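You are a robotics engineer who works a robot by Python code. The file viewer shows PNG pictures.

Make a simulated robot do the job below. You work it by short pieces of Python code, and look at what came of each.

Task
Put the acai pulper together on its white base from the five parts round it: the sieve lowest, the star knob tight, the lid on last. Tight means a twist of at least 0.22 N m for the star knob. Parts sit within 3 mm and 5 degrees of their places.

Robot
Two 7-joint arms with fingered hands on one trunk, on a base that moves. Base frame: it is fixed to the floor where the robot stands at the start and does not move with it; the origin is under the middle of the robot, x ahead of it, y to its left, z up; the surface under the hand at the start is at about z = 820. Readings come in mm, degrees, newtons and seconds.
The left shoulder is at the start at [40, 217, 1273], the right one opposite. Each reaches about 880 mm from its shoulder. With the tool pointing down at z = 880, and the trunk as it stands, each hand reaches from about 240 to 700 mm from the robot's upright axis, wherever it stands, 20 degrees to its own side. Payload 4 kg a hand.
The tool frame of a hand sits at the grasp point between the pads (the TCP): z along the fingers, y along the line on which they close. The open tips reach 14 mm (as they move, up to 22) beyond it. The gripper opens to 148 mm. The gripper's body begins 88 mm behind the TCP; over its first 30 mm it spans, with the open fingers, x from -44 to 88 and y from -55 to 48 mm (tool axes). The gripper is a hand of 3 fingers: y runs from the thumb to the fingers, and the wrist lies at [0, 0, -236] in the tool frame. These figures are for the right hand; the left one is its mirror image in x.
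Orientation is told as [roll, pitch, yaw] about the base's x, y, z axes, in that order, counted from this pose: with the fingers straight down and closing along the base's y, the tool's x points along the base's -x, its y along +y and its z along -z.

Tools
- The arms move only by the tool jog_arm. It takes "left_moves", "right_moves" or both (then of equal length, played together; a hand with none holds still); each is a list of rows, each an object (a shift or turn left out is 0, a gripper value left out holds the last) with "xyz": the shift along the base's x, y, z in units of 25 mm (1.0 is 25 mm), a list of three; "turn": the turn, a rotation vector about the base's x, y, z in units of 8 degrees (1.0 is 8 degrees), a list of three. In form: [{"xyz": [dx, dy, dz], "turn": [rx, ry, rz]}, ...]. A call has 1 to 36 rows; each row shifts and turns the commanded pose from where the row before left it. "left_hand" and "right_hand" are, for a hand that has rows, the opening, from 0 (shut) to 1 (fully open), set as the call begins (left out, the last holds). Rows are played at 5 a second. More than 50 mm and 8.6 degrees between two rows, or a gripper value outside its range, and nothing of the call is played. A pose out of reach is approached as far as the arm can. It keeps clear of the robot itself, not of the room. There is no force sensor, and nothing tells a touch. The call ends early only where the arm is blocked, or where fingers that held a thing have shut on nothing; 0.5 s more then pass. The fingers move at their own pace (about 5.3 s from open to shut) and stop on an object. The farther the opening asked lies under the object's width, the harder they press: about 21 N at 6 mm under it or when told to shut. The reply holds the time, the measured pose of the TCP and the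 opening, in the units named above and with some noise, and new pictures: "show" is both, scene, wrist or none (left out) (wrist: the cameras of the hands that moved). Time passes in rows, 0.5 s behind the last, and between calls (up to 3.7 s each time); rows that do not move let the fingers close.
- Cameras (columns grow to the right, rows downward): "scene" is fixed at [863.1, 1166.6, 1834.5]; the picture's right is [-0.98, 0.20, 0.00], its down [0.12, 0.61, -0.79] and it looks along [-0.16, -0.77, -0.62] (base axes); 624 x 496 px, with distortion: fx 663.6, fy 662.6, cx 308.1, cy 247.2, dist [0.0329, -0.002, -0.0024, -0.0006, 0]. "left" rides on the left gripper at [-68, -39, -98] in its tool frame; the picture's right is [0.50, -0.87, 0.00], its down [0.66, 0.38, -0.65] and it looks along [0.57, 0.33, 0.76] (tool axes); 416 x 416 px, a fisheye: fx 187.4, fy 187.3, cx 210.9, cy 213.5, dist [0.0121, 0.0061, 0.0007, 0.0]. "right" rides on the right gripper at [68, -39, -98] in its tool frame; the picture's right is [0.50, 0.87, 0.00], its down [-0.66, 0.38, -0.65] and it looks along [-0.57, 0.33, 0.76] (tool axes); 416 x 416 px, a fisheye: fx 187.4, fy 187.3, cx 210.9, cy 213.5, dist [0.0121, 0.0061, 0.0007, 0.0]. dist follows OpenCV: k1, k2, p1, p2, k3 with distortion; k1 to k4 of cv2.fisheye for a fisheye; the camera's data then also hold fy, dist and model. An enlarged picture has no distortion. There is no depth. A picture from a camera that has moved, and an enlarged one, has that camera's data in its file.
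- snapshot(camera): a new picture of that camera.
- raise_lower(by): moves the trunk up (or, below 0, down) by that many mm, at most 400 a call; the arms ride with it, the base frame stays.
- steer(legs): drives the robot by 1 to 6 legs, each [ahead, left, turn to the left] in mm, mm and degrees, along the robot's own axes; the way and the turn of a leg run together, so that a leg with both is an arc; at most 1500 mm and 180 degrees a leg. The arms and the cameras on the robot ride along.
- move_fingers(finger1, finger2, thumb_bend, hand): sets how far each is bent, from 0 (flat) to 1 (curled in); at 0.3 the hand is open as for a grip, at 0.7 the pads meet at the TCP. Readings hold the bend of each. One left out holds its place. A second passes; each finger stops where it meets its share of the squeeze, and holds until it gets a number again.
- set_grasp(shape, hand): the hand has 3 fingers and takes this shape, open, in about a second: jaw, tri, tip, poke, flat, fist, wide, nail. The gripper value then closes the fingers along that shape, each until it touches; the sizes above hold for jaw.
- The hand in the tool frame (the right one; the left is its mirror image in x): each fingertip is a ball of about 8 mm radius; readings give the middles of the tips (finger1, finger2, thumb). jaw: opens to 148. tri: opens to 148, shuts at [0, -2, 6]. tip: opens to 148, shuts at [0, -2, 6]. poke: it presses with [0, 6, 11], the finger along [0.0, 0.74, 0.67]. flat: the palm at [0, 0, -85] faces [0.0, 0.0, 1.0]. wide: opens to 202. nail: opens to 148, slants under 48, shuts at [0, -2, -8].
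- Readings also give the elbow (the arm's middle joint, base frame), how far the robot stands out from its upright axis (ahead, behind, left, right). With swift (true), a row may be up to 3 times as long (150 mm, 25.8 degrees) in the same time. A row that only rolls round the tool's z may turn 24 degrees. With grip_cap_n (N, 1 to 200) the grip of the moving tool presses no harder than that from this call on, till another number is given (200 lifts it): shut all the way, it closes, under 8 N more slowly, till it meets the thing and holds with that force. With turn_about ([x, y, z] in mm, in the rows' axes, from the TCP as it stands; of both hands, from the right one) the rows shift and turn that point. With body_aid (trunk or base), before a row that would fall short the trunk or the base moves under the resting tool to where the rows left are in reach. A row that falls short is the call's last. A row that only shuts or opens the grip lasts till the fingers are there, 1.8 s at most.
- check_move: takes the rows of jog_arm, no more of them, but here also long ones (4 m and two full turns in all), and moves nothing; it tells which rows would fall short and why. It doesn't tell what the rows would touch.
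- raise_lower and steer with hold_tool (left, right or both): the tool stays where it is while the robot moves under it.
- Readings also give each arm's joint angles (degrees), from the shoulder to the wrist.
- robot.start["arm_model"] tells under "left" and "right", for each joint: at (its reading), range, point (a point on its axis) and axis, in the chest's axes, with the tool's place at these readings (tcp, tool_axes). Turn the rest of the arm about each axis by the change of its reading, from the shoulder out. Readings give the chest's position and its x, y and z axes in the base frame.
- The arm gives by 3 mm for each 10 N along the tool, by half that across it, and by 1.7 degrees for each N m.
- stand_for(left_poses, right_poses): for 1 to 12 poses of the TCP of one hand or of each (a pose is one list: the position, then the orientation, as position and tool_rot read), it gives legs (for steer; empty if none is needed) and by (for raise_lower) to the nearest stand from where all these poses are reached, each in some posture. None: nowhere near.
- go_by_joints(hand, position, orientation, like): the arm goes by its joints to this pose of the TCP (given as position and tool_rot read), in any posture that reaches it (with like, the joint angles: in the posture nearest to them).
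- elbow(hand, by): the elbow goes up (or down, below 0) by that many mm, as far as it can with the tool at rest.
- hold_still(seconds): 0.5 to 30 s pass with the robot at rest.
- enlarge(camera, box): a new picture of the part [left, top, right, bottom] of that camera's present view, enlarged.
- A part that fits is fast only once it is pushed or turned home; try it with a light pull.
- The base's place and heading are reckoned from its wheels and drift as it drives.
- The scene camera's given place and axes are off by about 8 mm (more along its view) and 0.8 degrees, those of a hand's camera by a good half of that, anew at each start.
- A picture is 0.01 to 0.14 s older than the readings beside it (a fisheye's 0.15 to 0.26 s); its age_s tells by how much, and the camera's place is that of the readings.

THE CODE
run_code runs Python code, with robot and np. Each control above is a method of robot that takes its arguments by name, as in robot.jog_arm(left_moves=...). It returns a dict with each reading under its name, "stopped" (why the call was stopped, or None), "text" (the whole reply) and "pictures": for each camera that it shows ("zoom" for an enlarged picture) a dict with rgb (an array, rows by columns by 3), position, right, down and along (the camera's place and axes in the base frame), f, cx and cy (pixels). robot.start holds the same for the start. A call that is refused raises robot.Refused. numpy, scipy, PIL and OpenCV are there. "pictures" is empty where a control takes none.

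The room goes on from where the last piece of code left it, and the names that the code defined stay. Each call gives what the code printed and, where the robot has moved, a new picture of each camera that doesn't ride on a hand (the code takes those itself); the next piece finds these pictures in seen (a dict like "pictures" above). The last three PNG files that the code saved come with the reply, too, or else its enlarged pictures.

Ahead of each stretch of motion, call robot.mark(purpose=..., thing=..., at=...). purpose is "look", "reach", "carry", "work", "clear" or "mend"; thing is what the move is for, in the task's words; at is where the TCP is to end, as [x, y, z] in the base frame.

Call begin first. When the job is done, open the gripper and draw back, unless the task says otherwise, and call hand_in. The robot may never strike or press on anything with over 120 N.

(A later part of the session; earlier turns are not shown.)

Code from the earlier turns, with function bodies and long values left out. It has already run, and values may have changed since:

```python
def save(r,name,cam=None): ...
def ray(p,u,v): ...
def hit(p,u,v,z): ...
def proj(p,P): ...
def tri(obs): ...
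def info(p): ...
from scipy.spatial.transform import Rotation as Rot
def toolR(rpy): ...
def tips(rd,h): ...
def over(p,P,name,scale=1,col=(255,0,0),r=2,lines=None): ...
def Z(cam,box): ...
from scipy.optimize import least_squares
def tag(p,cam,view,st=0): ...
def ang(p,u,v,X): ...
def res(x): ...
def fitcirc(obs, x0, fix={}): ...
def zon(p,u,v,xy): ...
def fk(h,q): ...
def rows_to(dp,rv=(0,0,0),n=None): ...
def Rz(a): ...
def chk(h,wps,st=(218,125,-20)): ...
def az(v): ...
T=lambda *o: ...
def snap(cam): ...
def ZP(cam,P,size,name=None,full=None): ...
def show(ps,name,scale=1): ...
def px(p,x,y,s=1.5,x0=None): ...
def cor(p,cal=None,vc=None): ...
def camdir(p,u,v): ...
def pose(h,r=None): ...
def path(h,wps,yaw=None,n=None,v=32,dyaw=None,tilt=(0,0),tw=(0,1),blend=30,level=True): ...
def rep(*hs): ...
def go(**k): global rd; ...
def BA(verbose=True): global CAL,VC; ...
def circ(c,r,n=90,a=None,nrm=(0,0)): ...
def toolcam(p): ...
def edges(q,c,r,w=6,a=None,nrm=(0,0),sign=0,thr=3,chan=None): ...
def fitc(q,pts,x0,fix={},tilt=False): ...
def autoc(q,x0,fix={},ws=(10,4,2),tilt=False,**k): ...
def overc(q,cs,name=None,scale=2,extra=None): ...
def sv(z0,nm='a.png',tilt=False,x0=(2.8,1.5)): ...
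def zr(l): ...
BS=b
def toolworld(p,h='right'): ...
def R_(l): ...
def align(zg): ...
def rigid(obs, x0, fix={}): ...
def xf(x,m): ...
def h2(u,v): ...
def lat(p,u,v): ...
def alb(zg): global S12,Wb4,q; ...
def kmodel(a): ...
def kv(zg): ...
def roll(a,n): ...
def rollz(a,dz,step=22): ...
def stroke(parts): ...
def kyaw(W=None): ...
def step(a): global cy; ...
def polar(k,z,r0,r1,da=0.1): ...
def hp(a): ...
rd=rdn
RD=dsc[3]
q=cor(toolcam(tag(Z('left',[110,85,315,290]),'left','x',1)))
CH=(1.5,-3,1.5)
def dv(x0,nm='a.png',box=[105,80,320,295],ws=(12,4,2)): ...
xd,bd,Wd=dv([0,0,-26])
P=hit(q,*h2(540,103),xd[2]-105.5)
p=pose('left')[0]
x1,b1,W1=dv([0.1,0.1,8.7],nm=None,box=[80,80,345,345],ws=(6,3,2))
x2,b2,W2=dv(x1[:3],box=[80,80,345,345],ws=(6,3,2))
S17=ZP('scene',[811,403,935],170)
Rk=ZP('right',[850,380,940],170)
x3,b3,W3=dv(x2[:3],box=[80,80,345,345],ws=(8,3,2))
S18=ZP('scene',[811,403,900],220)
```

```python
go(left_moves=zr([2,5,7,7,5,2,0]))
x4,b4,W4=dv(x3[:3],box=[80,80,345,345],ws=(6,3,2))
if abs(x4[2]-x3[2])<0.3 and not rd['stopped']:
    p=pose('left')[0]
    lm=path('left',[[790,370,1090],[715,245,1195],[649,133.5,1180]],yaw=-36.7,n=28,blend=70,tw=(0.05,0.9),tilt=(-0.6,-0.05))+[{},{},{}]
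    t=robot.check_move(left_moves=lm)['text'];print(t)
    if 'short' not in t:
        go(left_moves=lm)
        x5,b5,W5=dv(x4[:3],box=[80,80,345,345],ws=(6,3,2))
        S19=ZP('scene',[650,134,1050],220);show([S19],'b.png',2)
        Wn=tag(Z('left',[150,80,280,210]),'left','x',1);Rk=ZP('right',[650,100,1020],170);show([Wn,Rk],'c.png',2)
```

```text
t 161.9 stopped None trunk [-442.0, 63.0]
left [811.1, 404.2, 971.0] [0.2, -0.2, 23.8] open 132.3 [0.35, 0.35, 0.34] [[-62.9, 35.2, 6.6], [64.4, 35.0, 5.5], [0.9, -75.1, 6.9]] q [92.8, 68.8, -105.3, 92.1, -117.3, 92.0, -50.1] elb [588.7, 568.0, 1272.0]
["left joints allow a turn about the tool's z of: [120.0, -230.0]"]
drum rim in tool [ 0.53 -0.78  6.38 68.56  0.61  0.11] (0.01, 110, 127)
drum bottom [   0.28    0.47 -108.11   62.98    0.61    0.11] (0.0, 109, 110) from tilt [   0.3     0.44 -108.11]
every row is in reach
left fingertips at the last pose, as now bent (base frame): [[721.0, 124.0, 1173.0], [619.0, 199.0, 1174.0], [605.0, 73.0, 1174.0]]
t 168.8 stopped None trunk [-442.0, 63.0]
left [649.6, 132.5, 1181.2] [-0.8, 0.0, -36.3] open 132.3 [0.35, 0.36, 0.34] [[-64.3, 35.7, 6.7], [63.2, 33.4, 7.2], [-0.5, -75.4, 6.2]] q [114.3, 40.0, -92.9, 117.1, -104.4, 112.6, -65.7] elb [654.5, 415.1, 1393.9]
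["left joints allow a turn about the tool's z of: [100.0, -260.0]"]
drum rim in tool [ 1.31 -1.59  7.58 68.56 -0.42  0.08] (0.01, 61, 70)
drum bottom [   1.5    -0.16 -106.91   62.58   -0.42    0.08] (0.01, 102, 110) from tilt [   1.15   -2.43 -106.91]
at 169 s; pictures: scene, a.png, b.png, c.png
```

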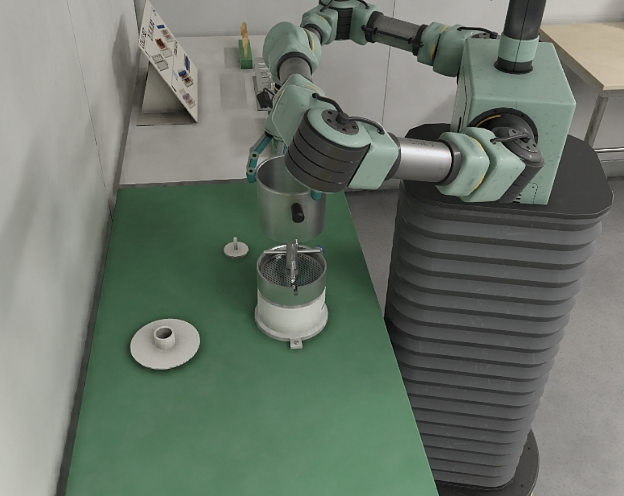

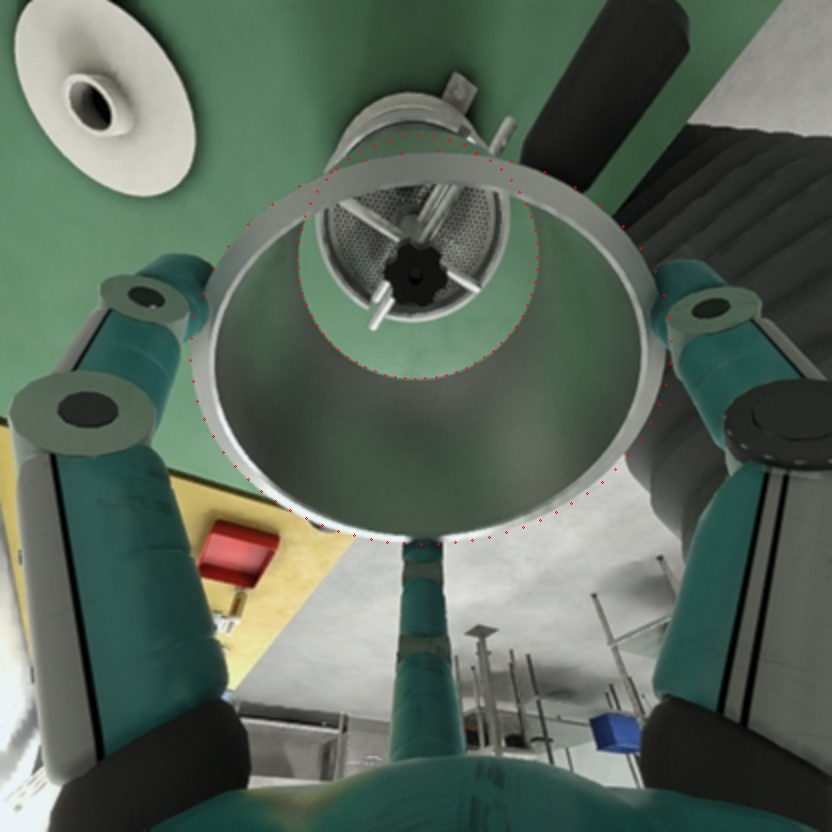

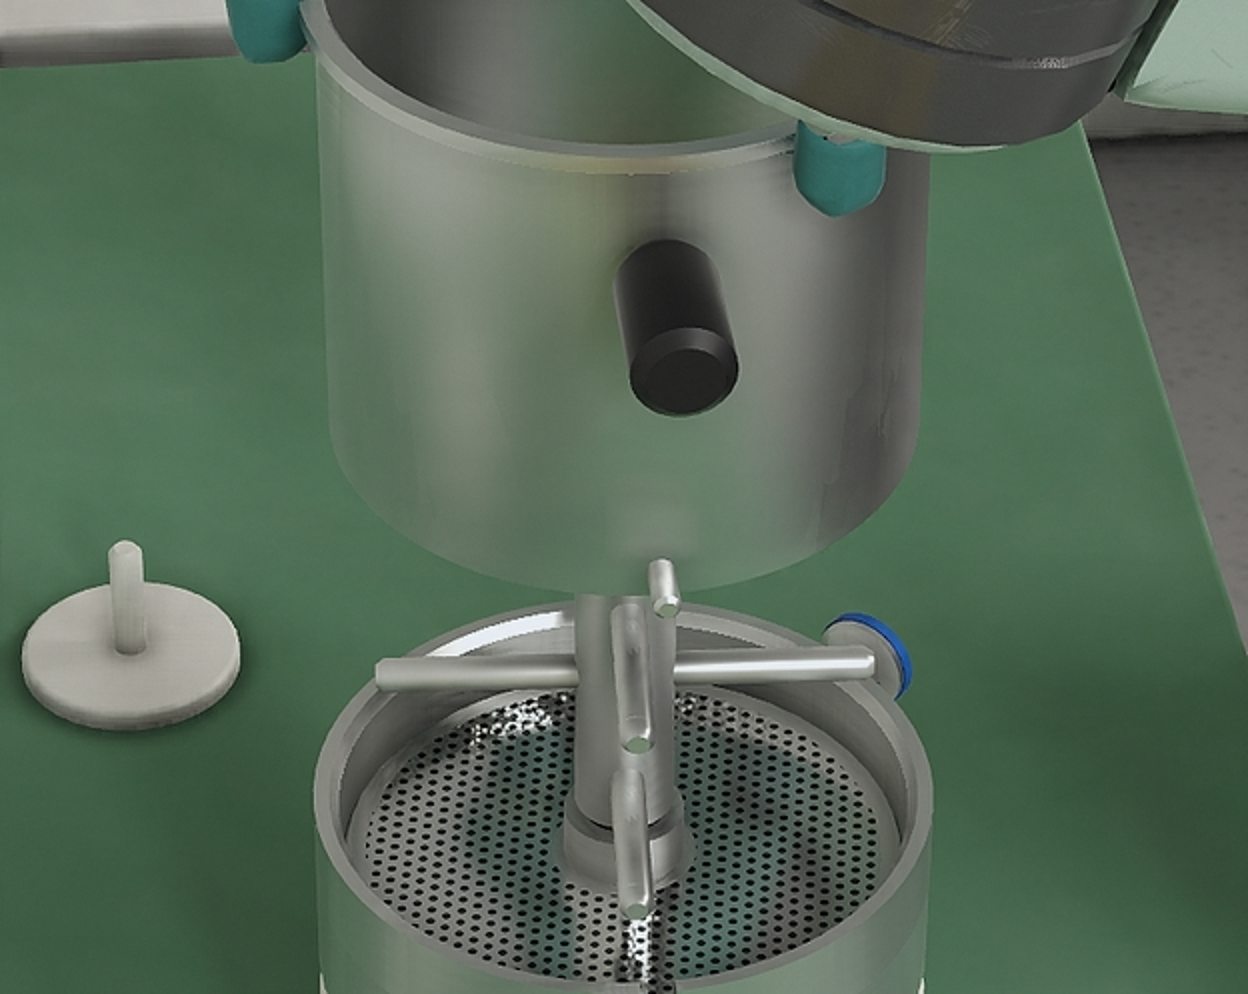

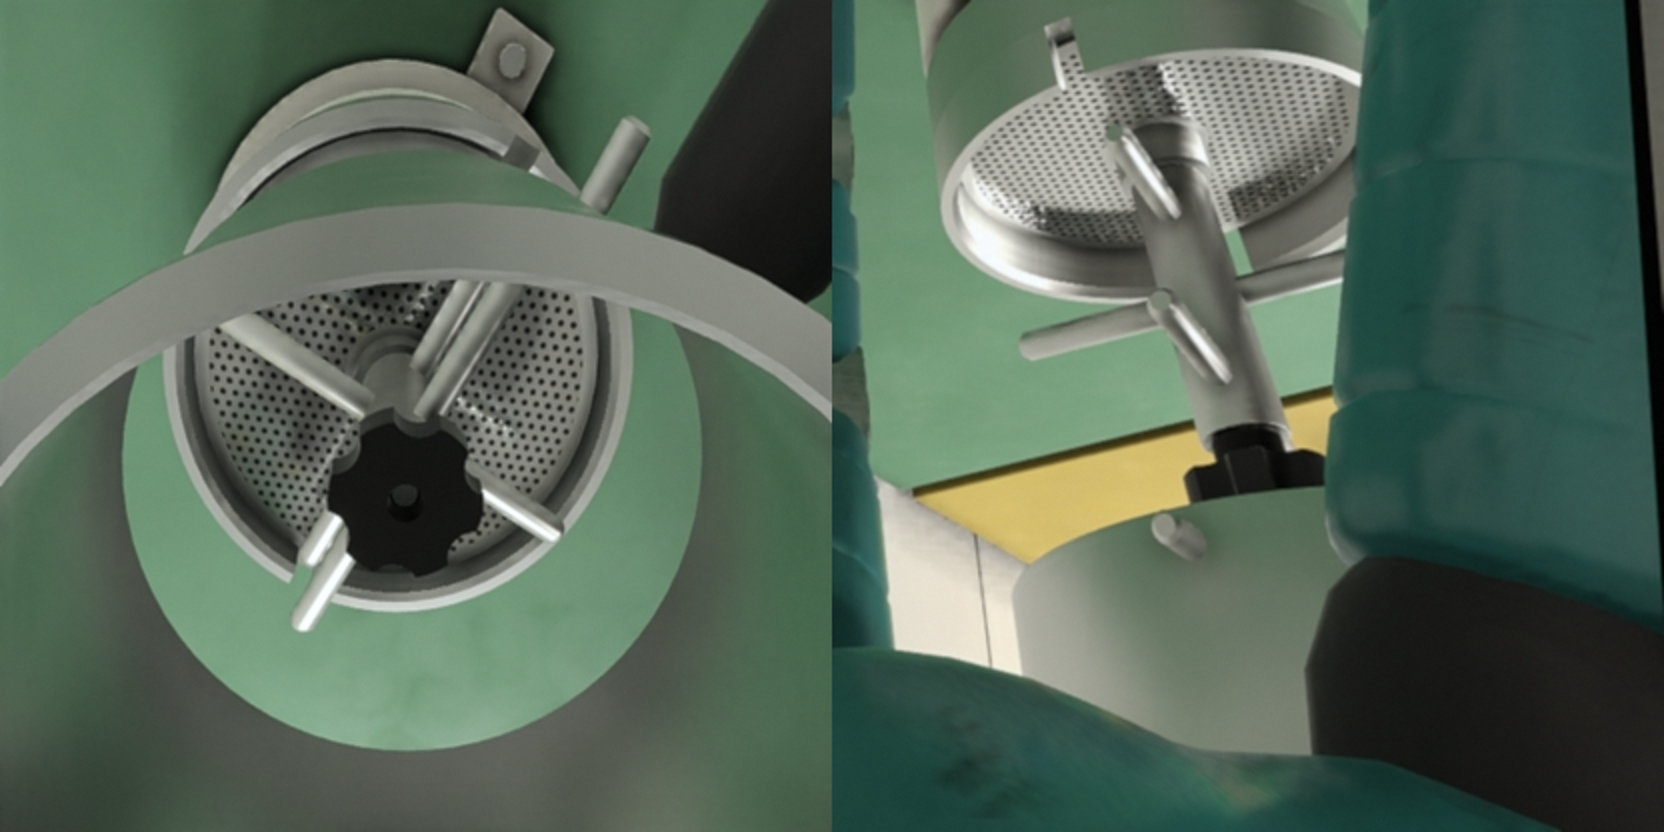

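```python
def dal(zb,box=[150,80,280,210],nm='a.png',ab=np.r_[20:205:1.5,262:335:1.5]):
    W=tag(Z('left',box),'left','x',1);q=toolworld(W,'left')
    d,e=autoc(q,[0.5,-1.5,-108,62.95],{3:62.95},a=np.r_[5:220:2],ws=(6,3,2),thr=0.7);print('drum bottom',d,e)
    print('  with tilt',autoc(q,d,{3:62.95},a=np.r_[5:220:1],ws=(2,),thr=0.7,tilt=True))
    b,e=autoc(q,[0,0,zb,71.45],{3:71.45},a=ab,ws=(8,3,2),chan=CH,sign=-1,thr=3);print('bowl',b,e)
    overc(q,[d,b],nm);return d,b,q
d,b,q=dal(-213)
print('knob',hit(q,*h2(405,502),b[2]+91.3))
P=hit(q,*h2(637,121),d[2]+9);N=hit(q,*h2(530,143),b[2]);print('pin az',az(P-d[:3]),'notch',az(N-b[:3]))
print('scene: drum top',lat(S19,*h2((321+930)/2,170)),'bottom',lat(S19,*h2((329+919)/2,420)),'bowl',lat(S19,*h2((313+933)/2,795)))
```

```text
drum bottom [  -0.5    -2.38 -107.96   62.95    0.      0.  ] (0.01, 108, 108)
  with tilt (array([  -0.48,   -2.16, -107.99,   62.95,   -0.33,    0.11]), (0.03, 215, 215))
bowl [  -0.48    0.48 -212.23   71.45    0.      0.  ] (0.01, 139, 139)
knob [  -0.32    0.03 -120.93]
pin az -93.89596894528334 notch -95.30567771989742
scene: drum top (-0.29, 1137.3) bottom (-0.32, 1071.5) bowl (-0.08, 964.4)
at 169 s; pictures: a.png
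```

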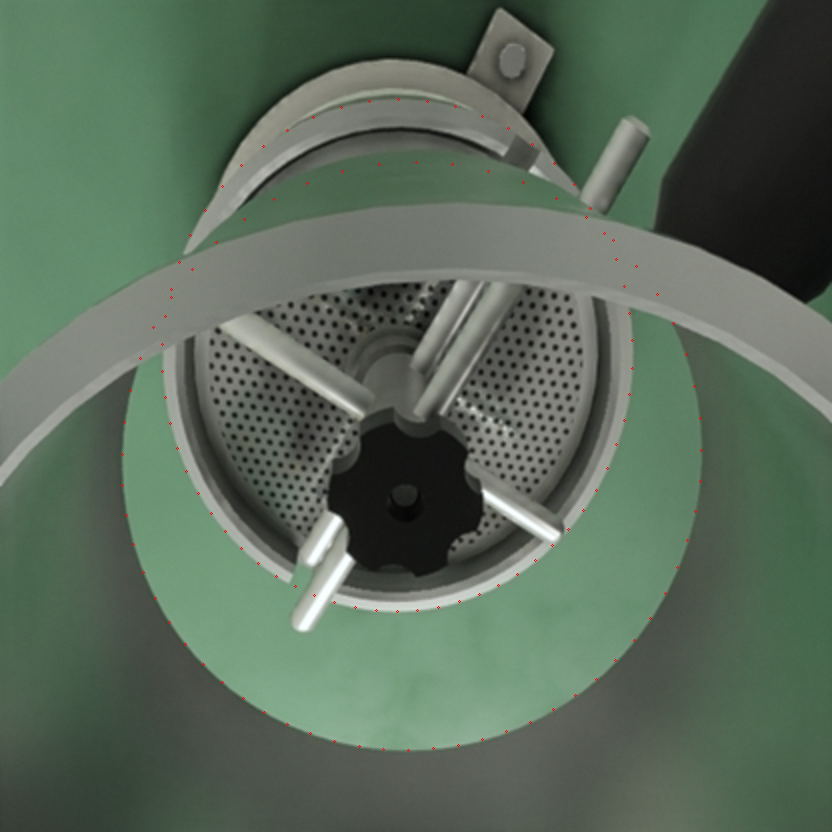

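```python
robot.mark(purpose='carry',thing='drum',at=[649.7,134.8,1058])
p=pose('left')[0]
go(left_moves=path('left',[p+[0.15,2.3,-25],p+[0.15,2.3,-99]],dyaw=-0.9,n=11,blend=10,level=False,tw=(0,0.5))+[{},{},{}])
d,b,q=dal(-113.5,ab=np.r_[205:255:1,275:285:1])
S20=ZP('scene',[650,170,975],150);show([S20],'b.png',2)
Wn=tag(Z('left',[215,80,275,140]),'left','x',1);Rk=ZP('right',[650,80,975],130);show([Wn,Rk],'c.png',2)
```

```text
t 172.2 stopped None trunk [-442.0, 63.0]
left [650.7, 135.3, 1082.3] [-0.9, 0.1, -37.3] open 132.4 [0.35, 0.36, 0.34] [[-64.3, 35.7, 6.7], [63.2, 33.4, 7.2], [-0.5, -75.4, 6.2]] q [102.8, 41.3, -96.9, 122.6, -113.1, 103.2, -58.9] elb [669.2, 419.3, 1333.3]
["left joints allow a turn about the tool's z of: [110.0, -270.0]"]
drum bottom [  -1.04   -2.51 -107.84   62.95    0.      0.  ] (0.11, 63, 75)
  with tilt (array([  -1.04,   -2.68, -107.73,   62.95,    0.15,   -0.08]), (0.11, 125, 154))
Traceback (most recent call last):
  File "code75", line 6, in dal
    b,e=autoc(q,[0,0,zb,71.45],{3:71.45},a=ab,ws=(8,3,2),chan=CH,sign=-1,thr=3);print('bowl',b,e)
        ~~~~~^^^^^^^^^^^^^^^^^^^^^^^^^^^^^^^^^^^^^^^^^^^^^^^^^^^^^^^^^^^^^^^^^^
  File "code25", line 41, in autoc
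    for w in ws: x,e=fitc(q,edges(q,x[:3],x[3],w,nrm=x[4:],**k),x,fix,tilt)
                     ~~~~^^^^^^^^^^^^^^^^^^^^^^^^^^^^^^^^^^^^^^^^^^^^^^^^^^
  File "code25", line 37, in fitc
    s=least_squares(f,x0[keys],loss='soft_l1',f_scale=.2);s=least_squares(f,s.x,loss='cauchy',f_scale=.15)
  File "code25", line 36, in f
    X=o+D*(((x[:3]-o)@n)/(D@n))[:,None];return np.linalg.norm(X-x[:3],axis=1)-x[3]
                          ~^~
ValueError: matmul: Input operand 1 has a mismatch in its core dimension 0, with gufunc signature (n?,k),(k,m?)->(n?,m?) (size 3 is different from 0)
at 172 s; pictures: scene, 432_zoom.png
```

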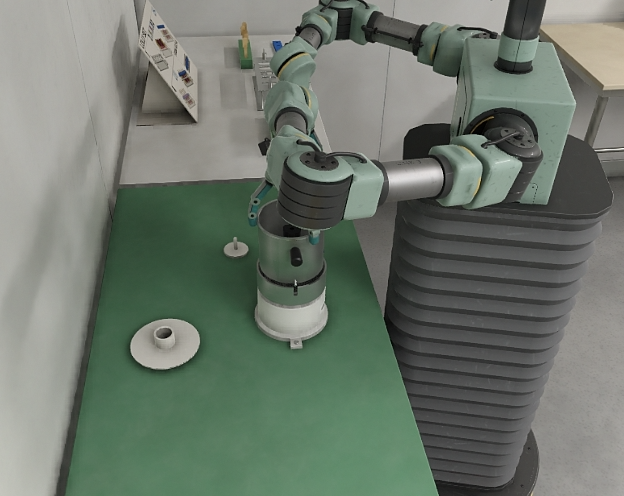

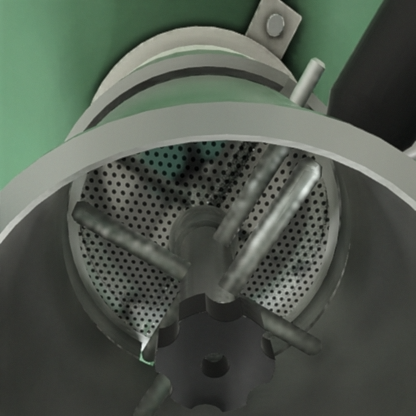

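```python
S20=ZP('scene',[650,170,975],150);show([S20],'b.png',2)
Wn=tag(Z('left',[215,80,275,140]),'left','x',1);Rk=ZP('right',[650,80,975],130);show([Wn,Rk],'c.png',2)
W=tag(Z('left',[150,80,280,210]),'left','x',1);q=toolworld(W,'left')
b,e=autoc(q,[-0.7,-2.4,-113.3,71.45],{2:-113.3,3:71.45},a=np.r_[205:258:1],ws=(4,2),thr=1);print(b,e)
d,e=autoc(q,[-0.7,-2.4,-108,65.6],{2:-108,3:65.6},a=np.r_[205:258:1],ws=(4,2),thr=1,sign=-1);print(d,e)
overc(q,[b,d,[-1.04,-2.5,-107.84,62.95]],'a.png')
print('knob',hit(q,215,368,-22))
```

```text
[  -3.35   -0.96 -113.3    71.45    0.      0.  ] (0.05, 9, 10)
[   3.03   -3.95 -108.     65.6     0.      0.  ] (0.11, 15, 18)
knob [ -1.79  -0.48 -22.  ]
at 172 s; pictures: b.png, c.png, a.png
```

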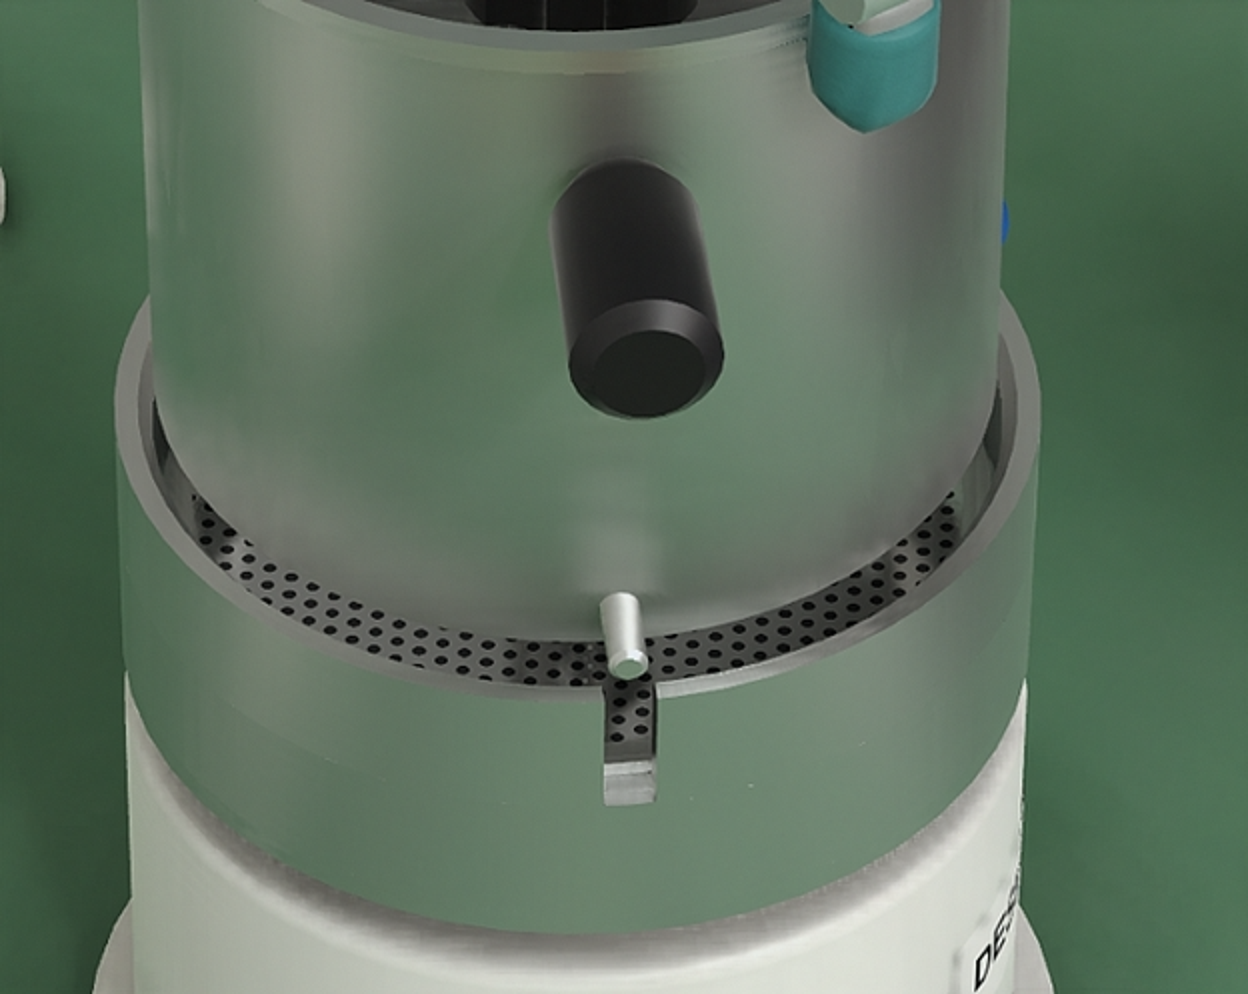

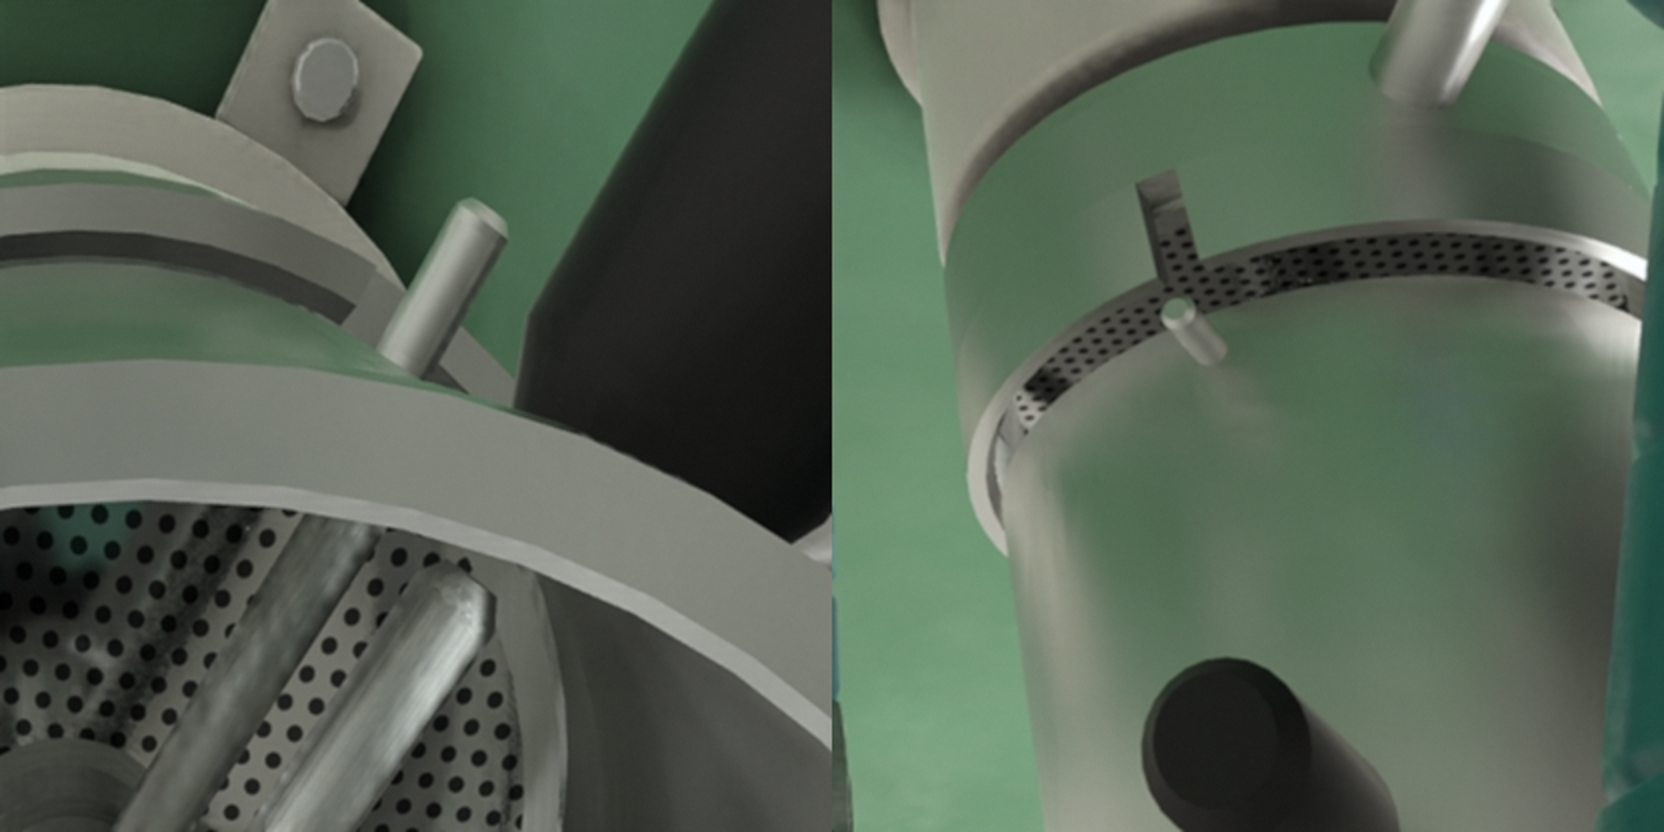

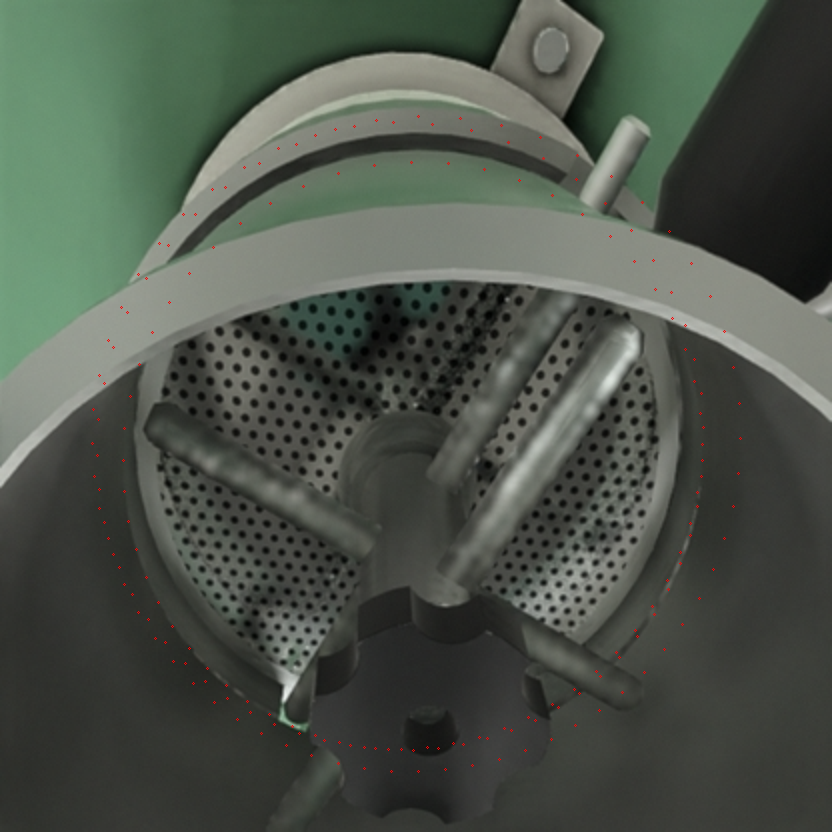

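```python
qs=cor(S20);qr=cor(Rk)
br,e=fitc(qr,[h2(u-832,v) for u,v in[(968,470),(1420,218.5),(1198,260),(1163,276),(1640,256),(1060,338),(984,530)]],[649.8,134.7,967,71.5],{3:71.5});print(br,e)
qr['position']=qr['position']+BS[:3]-br[:3]
rays=[ray(qs,*h2(*uv)) for uv in[(151,350),(998,350),(575,641),(300,577),(850,582),(450,630)]]+[ray(qr,*h2(u-832,v)) for u,v in[(1430,275),(1003,495),(1300,288),(1100,366),(1620,311)]]
s=least_squares(lambda x:[np.linalg.norm((o+d*(x[2]-o[2])/d[2])[:2]-x[:2])-x[3] for o,d in rays],[650,135,973,65.5]);print(s.x,s.x[:3]-BS[:3],s.fun)
zp=s.x[2]+9
for qq,uv,nuv in((qs,(629,665),(631,699)),(qr,(1178-832,309),(1180.5-832,268))):
    P=hit(qq,*h2(*uv),zp);N=hit(qq,*h2(*nuv),967);print('pin az',az(P-s.x[:3]),np.linalg.norm((P-s.x[:3])[:2]),'notch',az(N-BS[:3]))
```

```text
[648.51 133.24 967.07  71.5    0.     0.  ] (0.05, 4, 7)
[650.33 134.74 973.14  65.29] [0.53 0.02 6.14] [ 0.04  0.39 -0.29 -0.2   0.71 -0.07 -0.13 -0.17  0.37  0.41 -1.06]
pin az 84.69928271065481 81.01516851870667 notch 85.40748258844945
pin az -95.89217354606029 82.34322130668656 notch -94.73403626345026
at 172 s; pictures: none, as the robot has not moved
```

```python
go(left_moves=rows_to([-0.45,0,-2],[0,0,0.4],n=1)+zr([-2,-2.5,-2.5,-2.5,-2.5,-2.5,0,0]))
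def dpic():
    global S20,Rk,Wn
    S20=ZP('scene',[650,170,975],150);show([S20],'b.png',2)
    Wn=tag(Z('left',[80,80,345,345]),'left','x',1);Rk=ZP('right',[650,80,975],130);show([Wn,Rk],'c.png',2)
dpic()
```

```text
t 174.7 stopped None trunk [-442.0, 63.0]
left [650.3, 135.2, 1064.8] [-0.8, -0.1, -36.9] open 132.4 [0.35, 0.36, 0.34] [[-64.3, 35.7, 6.7], [63.2, 33.4, 7.2], [-0.5, -75.4, 6.2]] q [100.9, 41.3, -97.6, 123.4, -115.0, 101.8, -57.1] elb [671.9, 415.5, 1324.1]
["left joints allow a turn about the tool's z of: [120.0, -260.0]"]
at 175 s; pictures: scene, b.png, c.png
```

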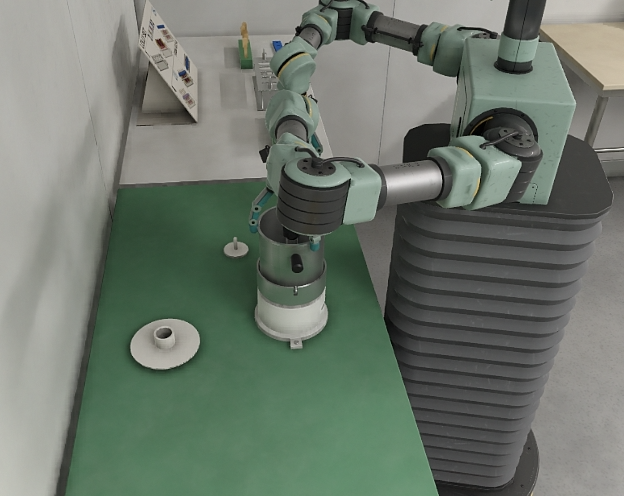

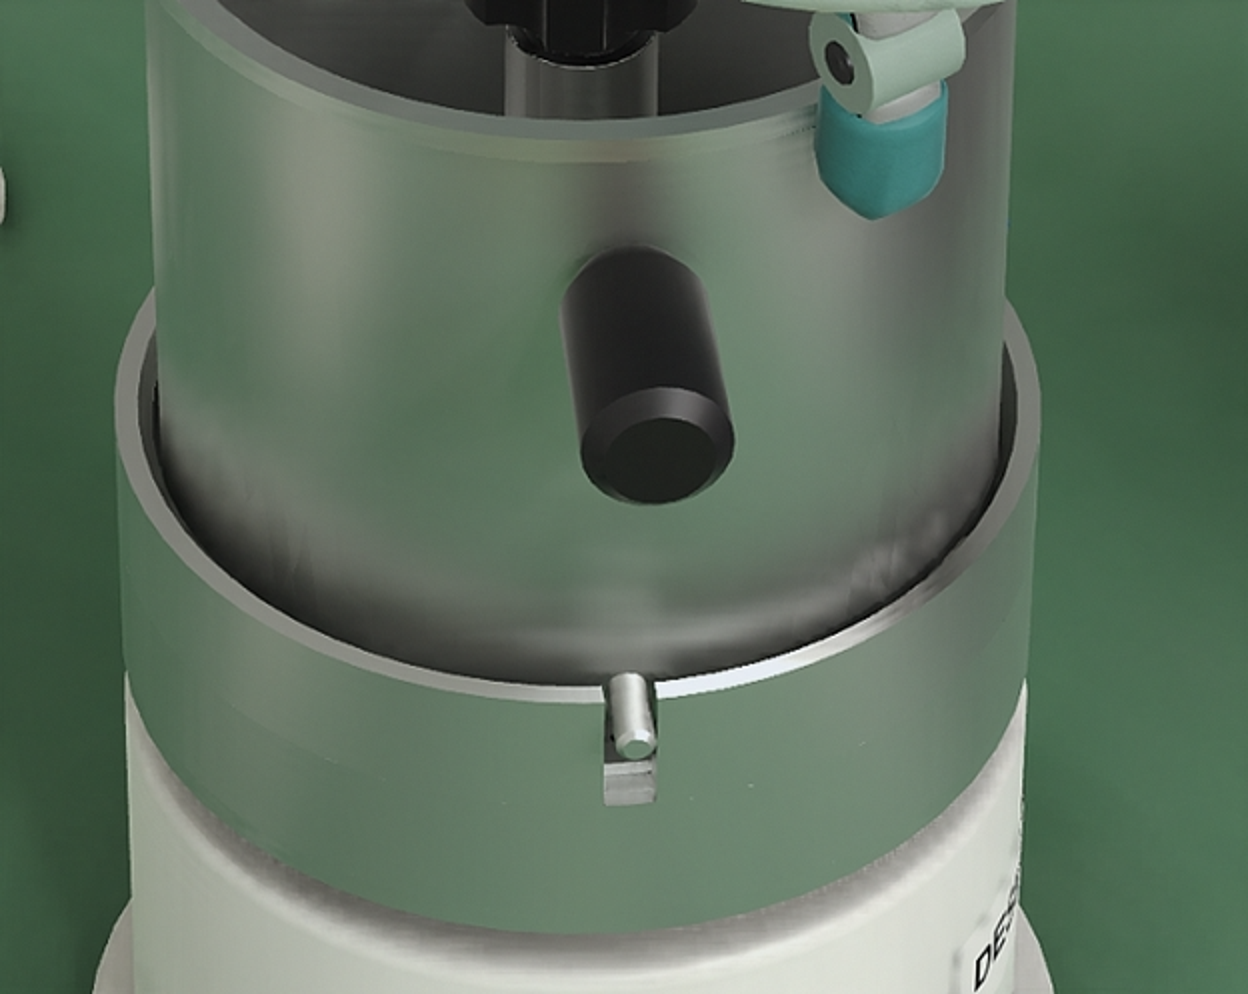

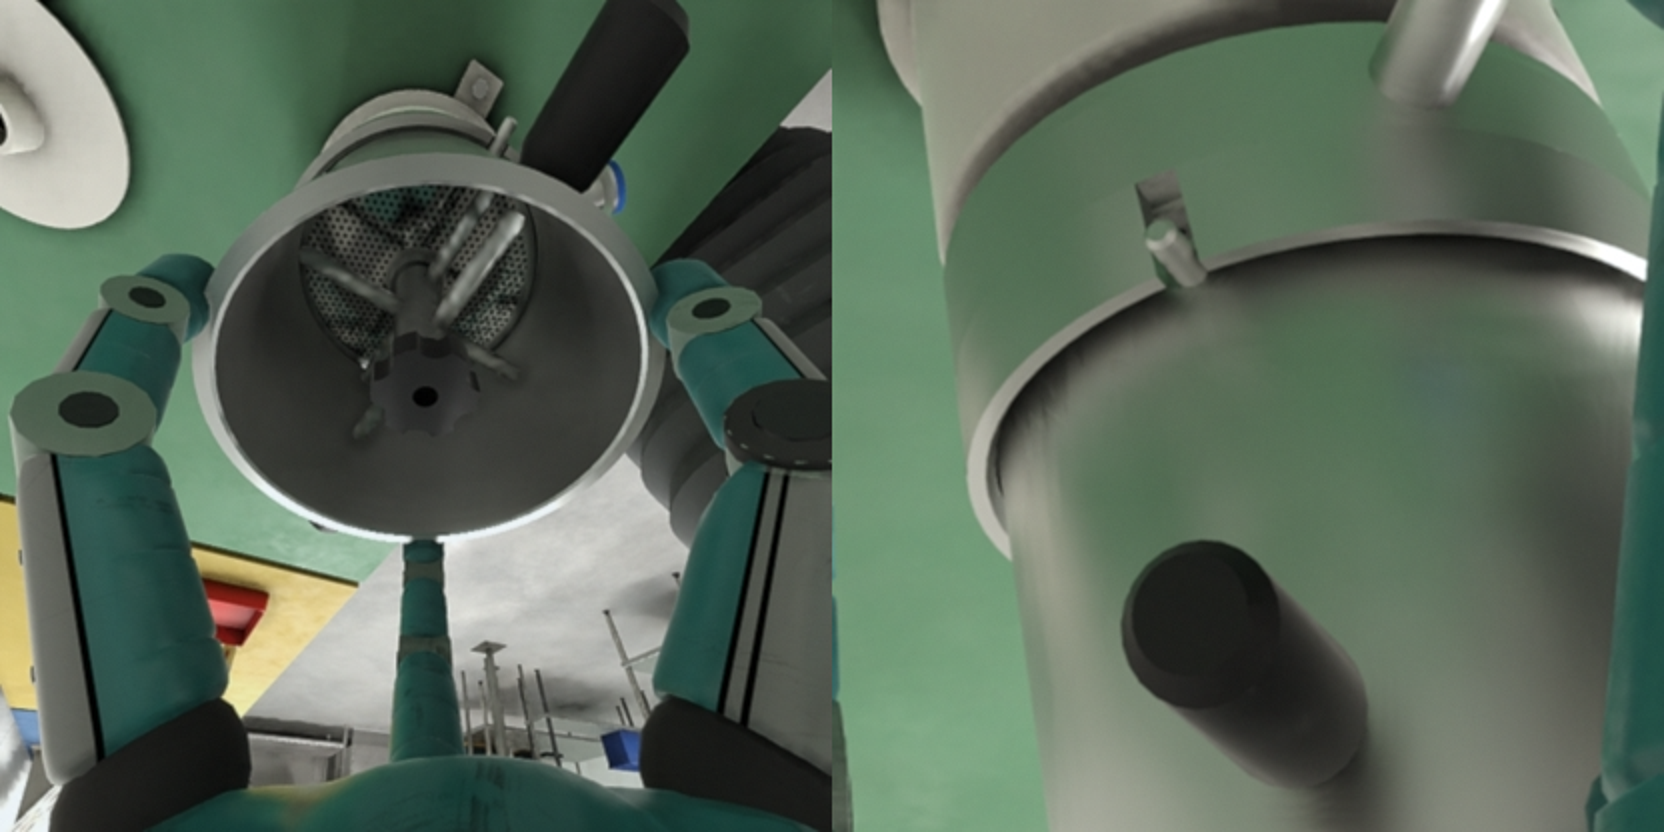

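```python
go(left_moves=zr([-3,-3,-2.5,-2,-1.5,0,0]))
dpic()
```

```text
t 176.7 stopped None trunk [-442.0, 63.0]
left [649.2, 134.9, 1056.8] [-0.6, -0.1, -37.0] open 132.0 [0.35, 0.36, 0.34] [[-64.5, 34.0, 7.0], [62.5, 33.8, 7.5], [-0.5, -75.4, 6.2]] q [99.9, 41.2, -98.1, 123.6, -116.1, 101.0, -56.4] elb [670.9, 417.5, 1321.2]
["left joints allow a turn about the tool's z of: [120.0, -260.0]"]
at 177 s; pictures: scene, b.png, c.png
```

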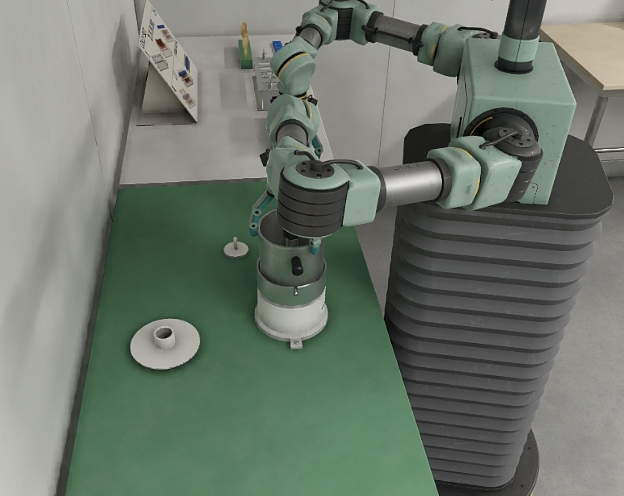

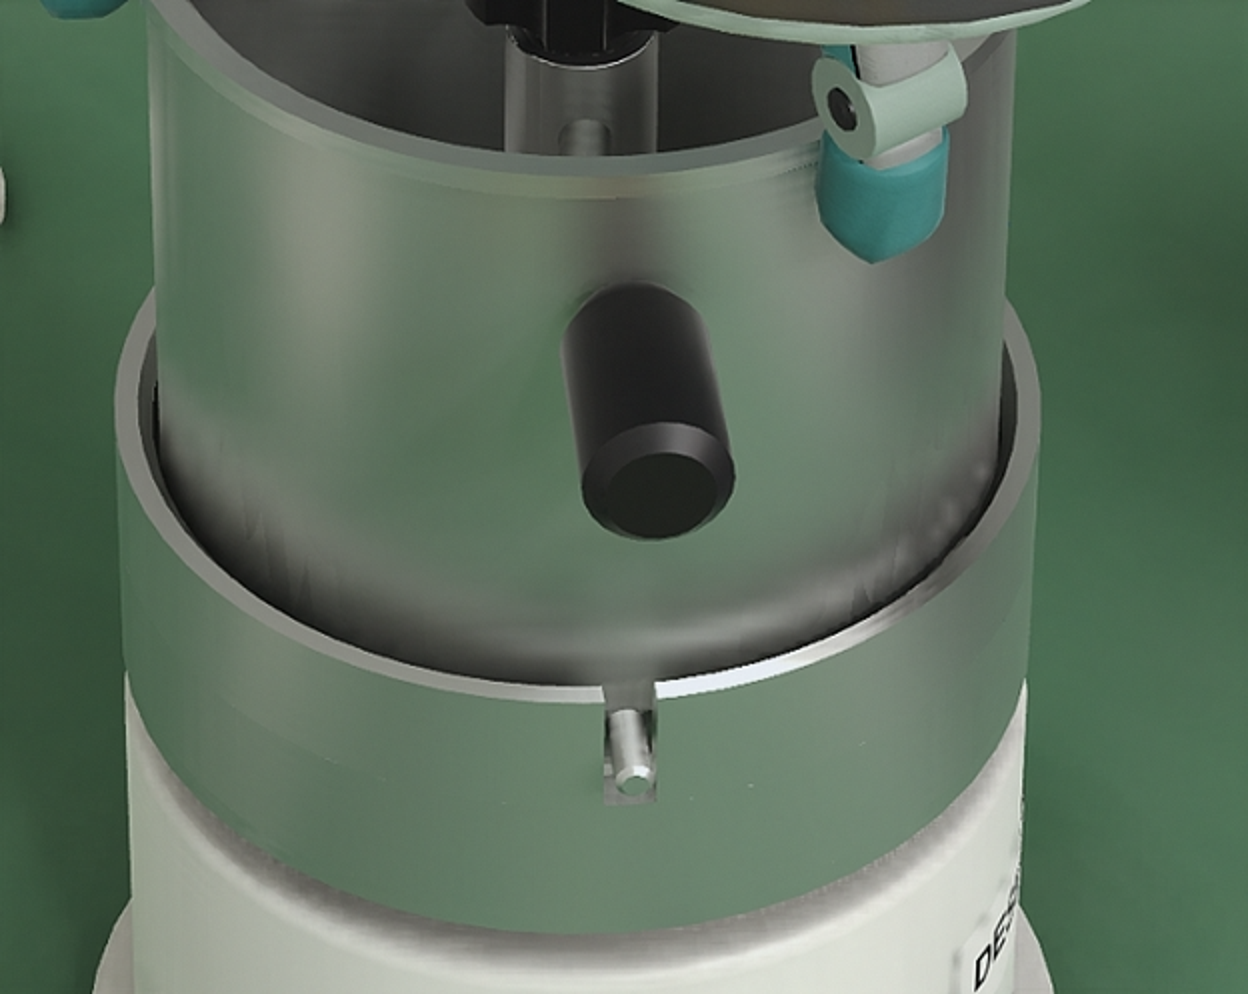

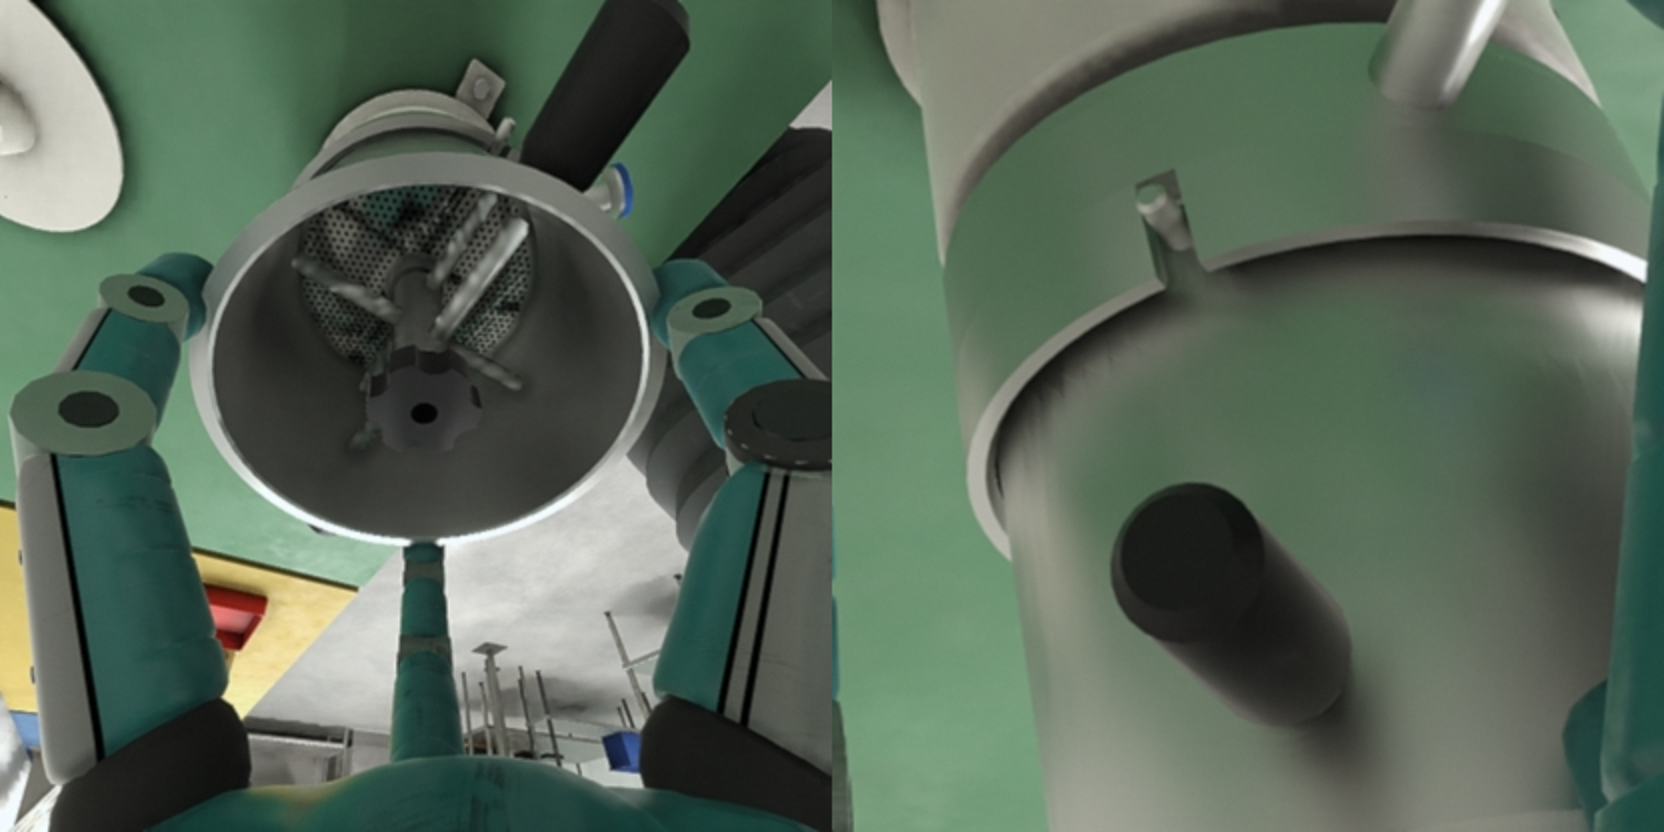

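```python
robot.mark(purpose='clear',thing='drum',at=[649,135,1095])
go(left_moves=zr([2.5])+[{}],left_hand=1)
go(left_moves=zr([4,9,12,9,4]))
S21=ZP('scene',[650,170,975],150);show([S21],'c.png',2)
lm=path('left',[[760,152,1115],[919,177,1010],[919,177,888]],yaw=-37,n=19,blend=70)+[{},{}]
t=robot.check_move(left_moves=lm)['text'];print(t)
if 'short' not in t:
    robot.mark(purpose='reach',thing='lid',at=[919,177,853])
    go(left_moves=lm,left_hand=0.4)
    Wl=tag(Z('left',[105,80,320,295]),'left','x',1);show([Wl],'a.png',2)
    S22=ZP('scene',[650,134,1000],240);show([S22],'b.png',2)
```

```text
t 177.8 stopped None trunk [-442.0, 63.0]
left [646.6, 136.9, 1056.9] [-0.8, -0.1, -37.0] open 147.0 [0.3, 0.3, 0.31] [[-71.0, 40.0, 6.0], [70.4, 40.0, 6.1], [0.0, -82.9, 6.2]] q [99.7, 41.3, -98.1, 123.7, -116.0, 100.9, -56.3] elb [672.5, 414.7, 1316.4]
["left joints allow a turn about the tool's z of: [120.0, -260.0]"]
t 179.2 stopped None trunk [-442.0, 63.0]
left [649.7, 135.6, 1093.2] [-0.9, -0.2, -36.9] open 147.0 [0.3, 0.3, 0.3] [[-70.5, 41.2, 5.6], [70.8, 41.1, 6.0], [-0.3, -82.0, 5.9]] q [104.1, 41.3, -96.2, 122.7, -112.1, 104.1, -58.8] elb [664.5, 417.7, 1342.1]
["left joints allow a turn about the tool's z of: [110.0, -270.0]"]
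every row is in reach
left fingertips at the last pose, as now bent (base frame): [[1000.0, 167.0, 882.0], [887.0, 252.0, 882.0], [869.0, 111.0, 882.0]]
t 184.4 stopped None trunk [-442.0, 63.0]
left [918.4, 177.6, 887.7] [0.1, -0.1, -36.9] open 59.3 [0.54, 0.54, 0.54] [[-31.9, 18.9, 5.7], [33.7, 19.0, 5.9], [0.3, -36.9, 6.2]] q [80.9, 25.4, -103.9, 43.3, -107.3, 84.9, -113.5] elb [685.4, 317.3, 1209.9]
["left joints allow a turn about the tool's z of: [50.0, -290.0]"]
at 184 s; pictures: scene, c.png, a.png, b.png
```

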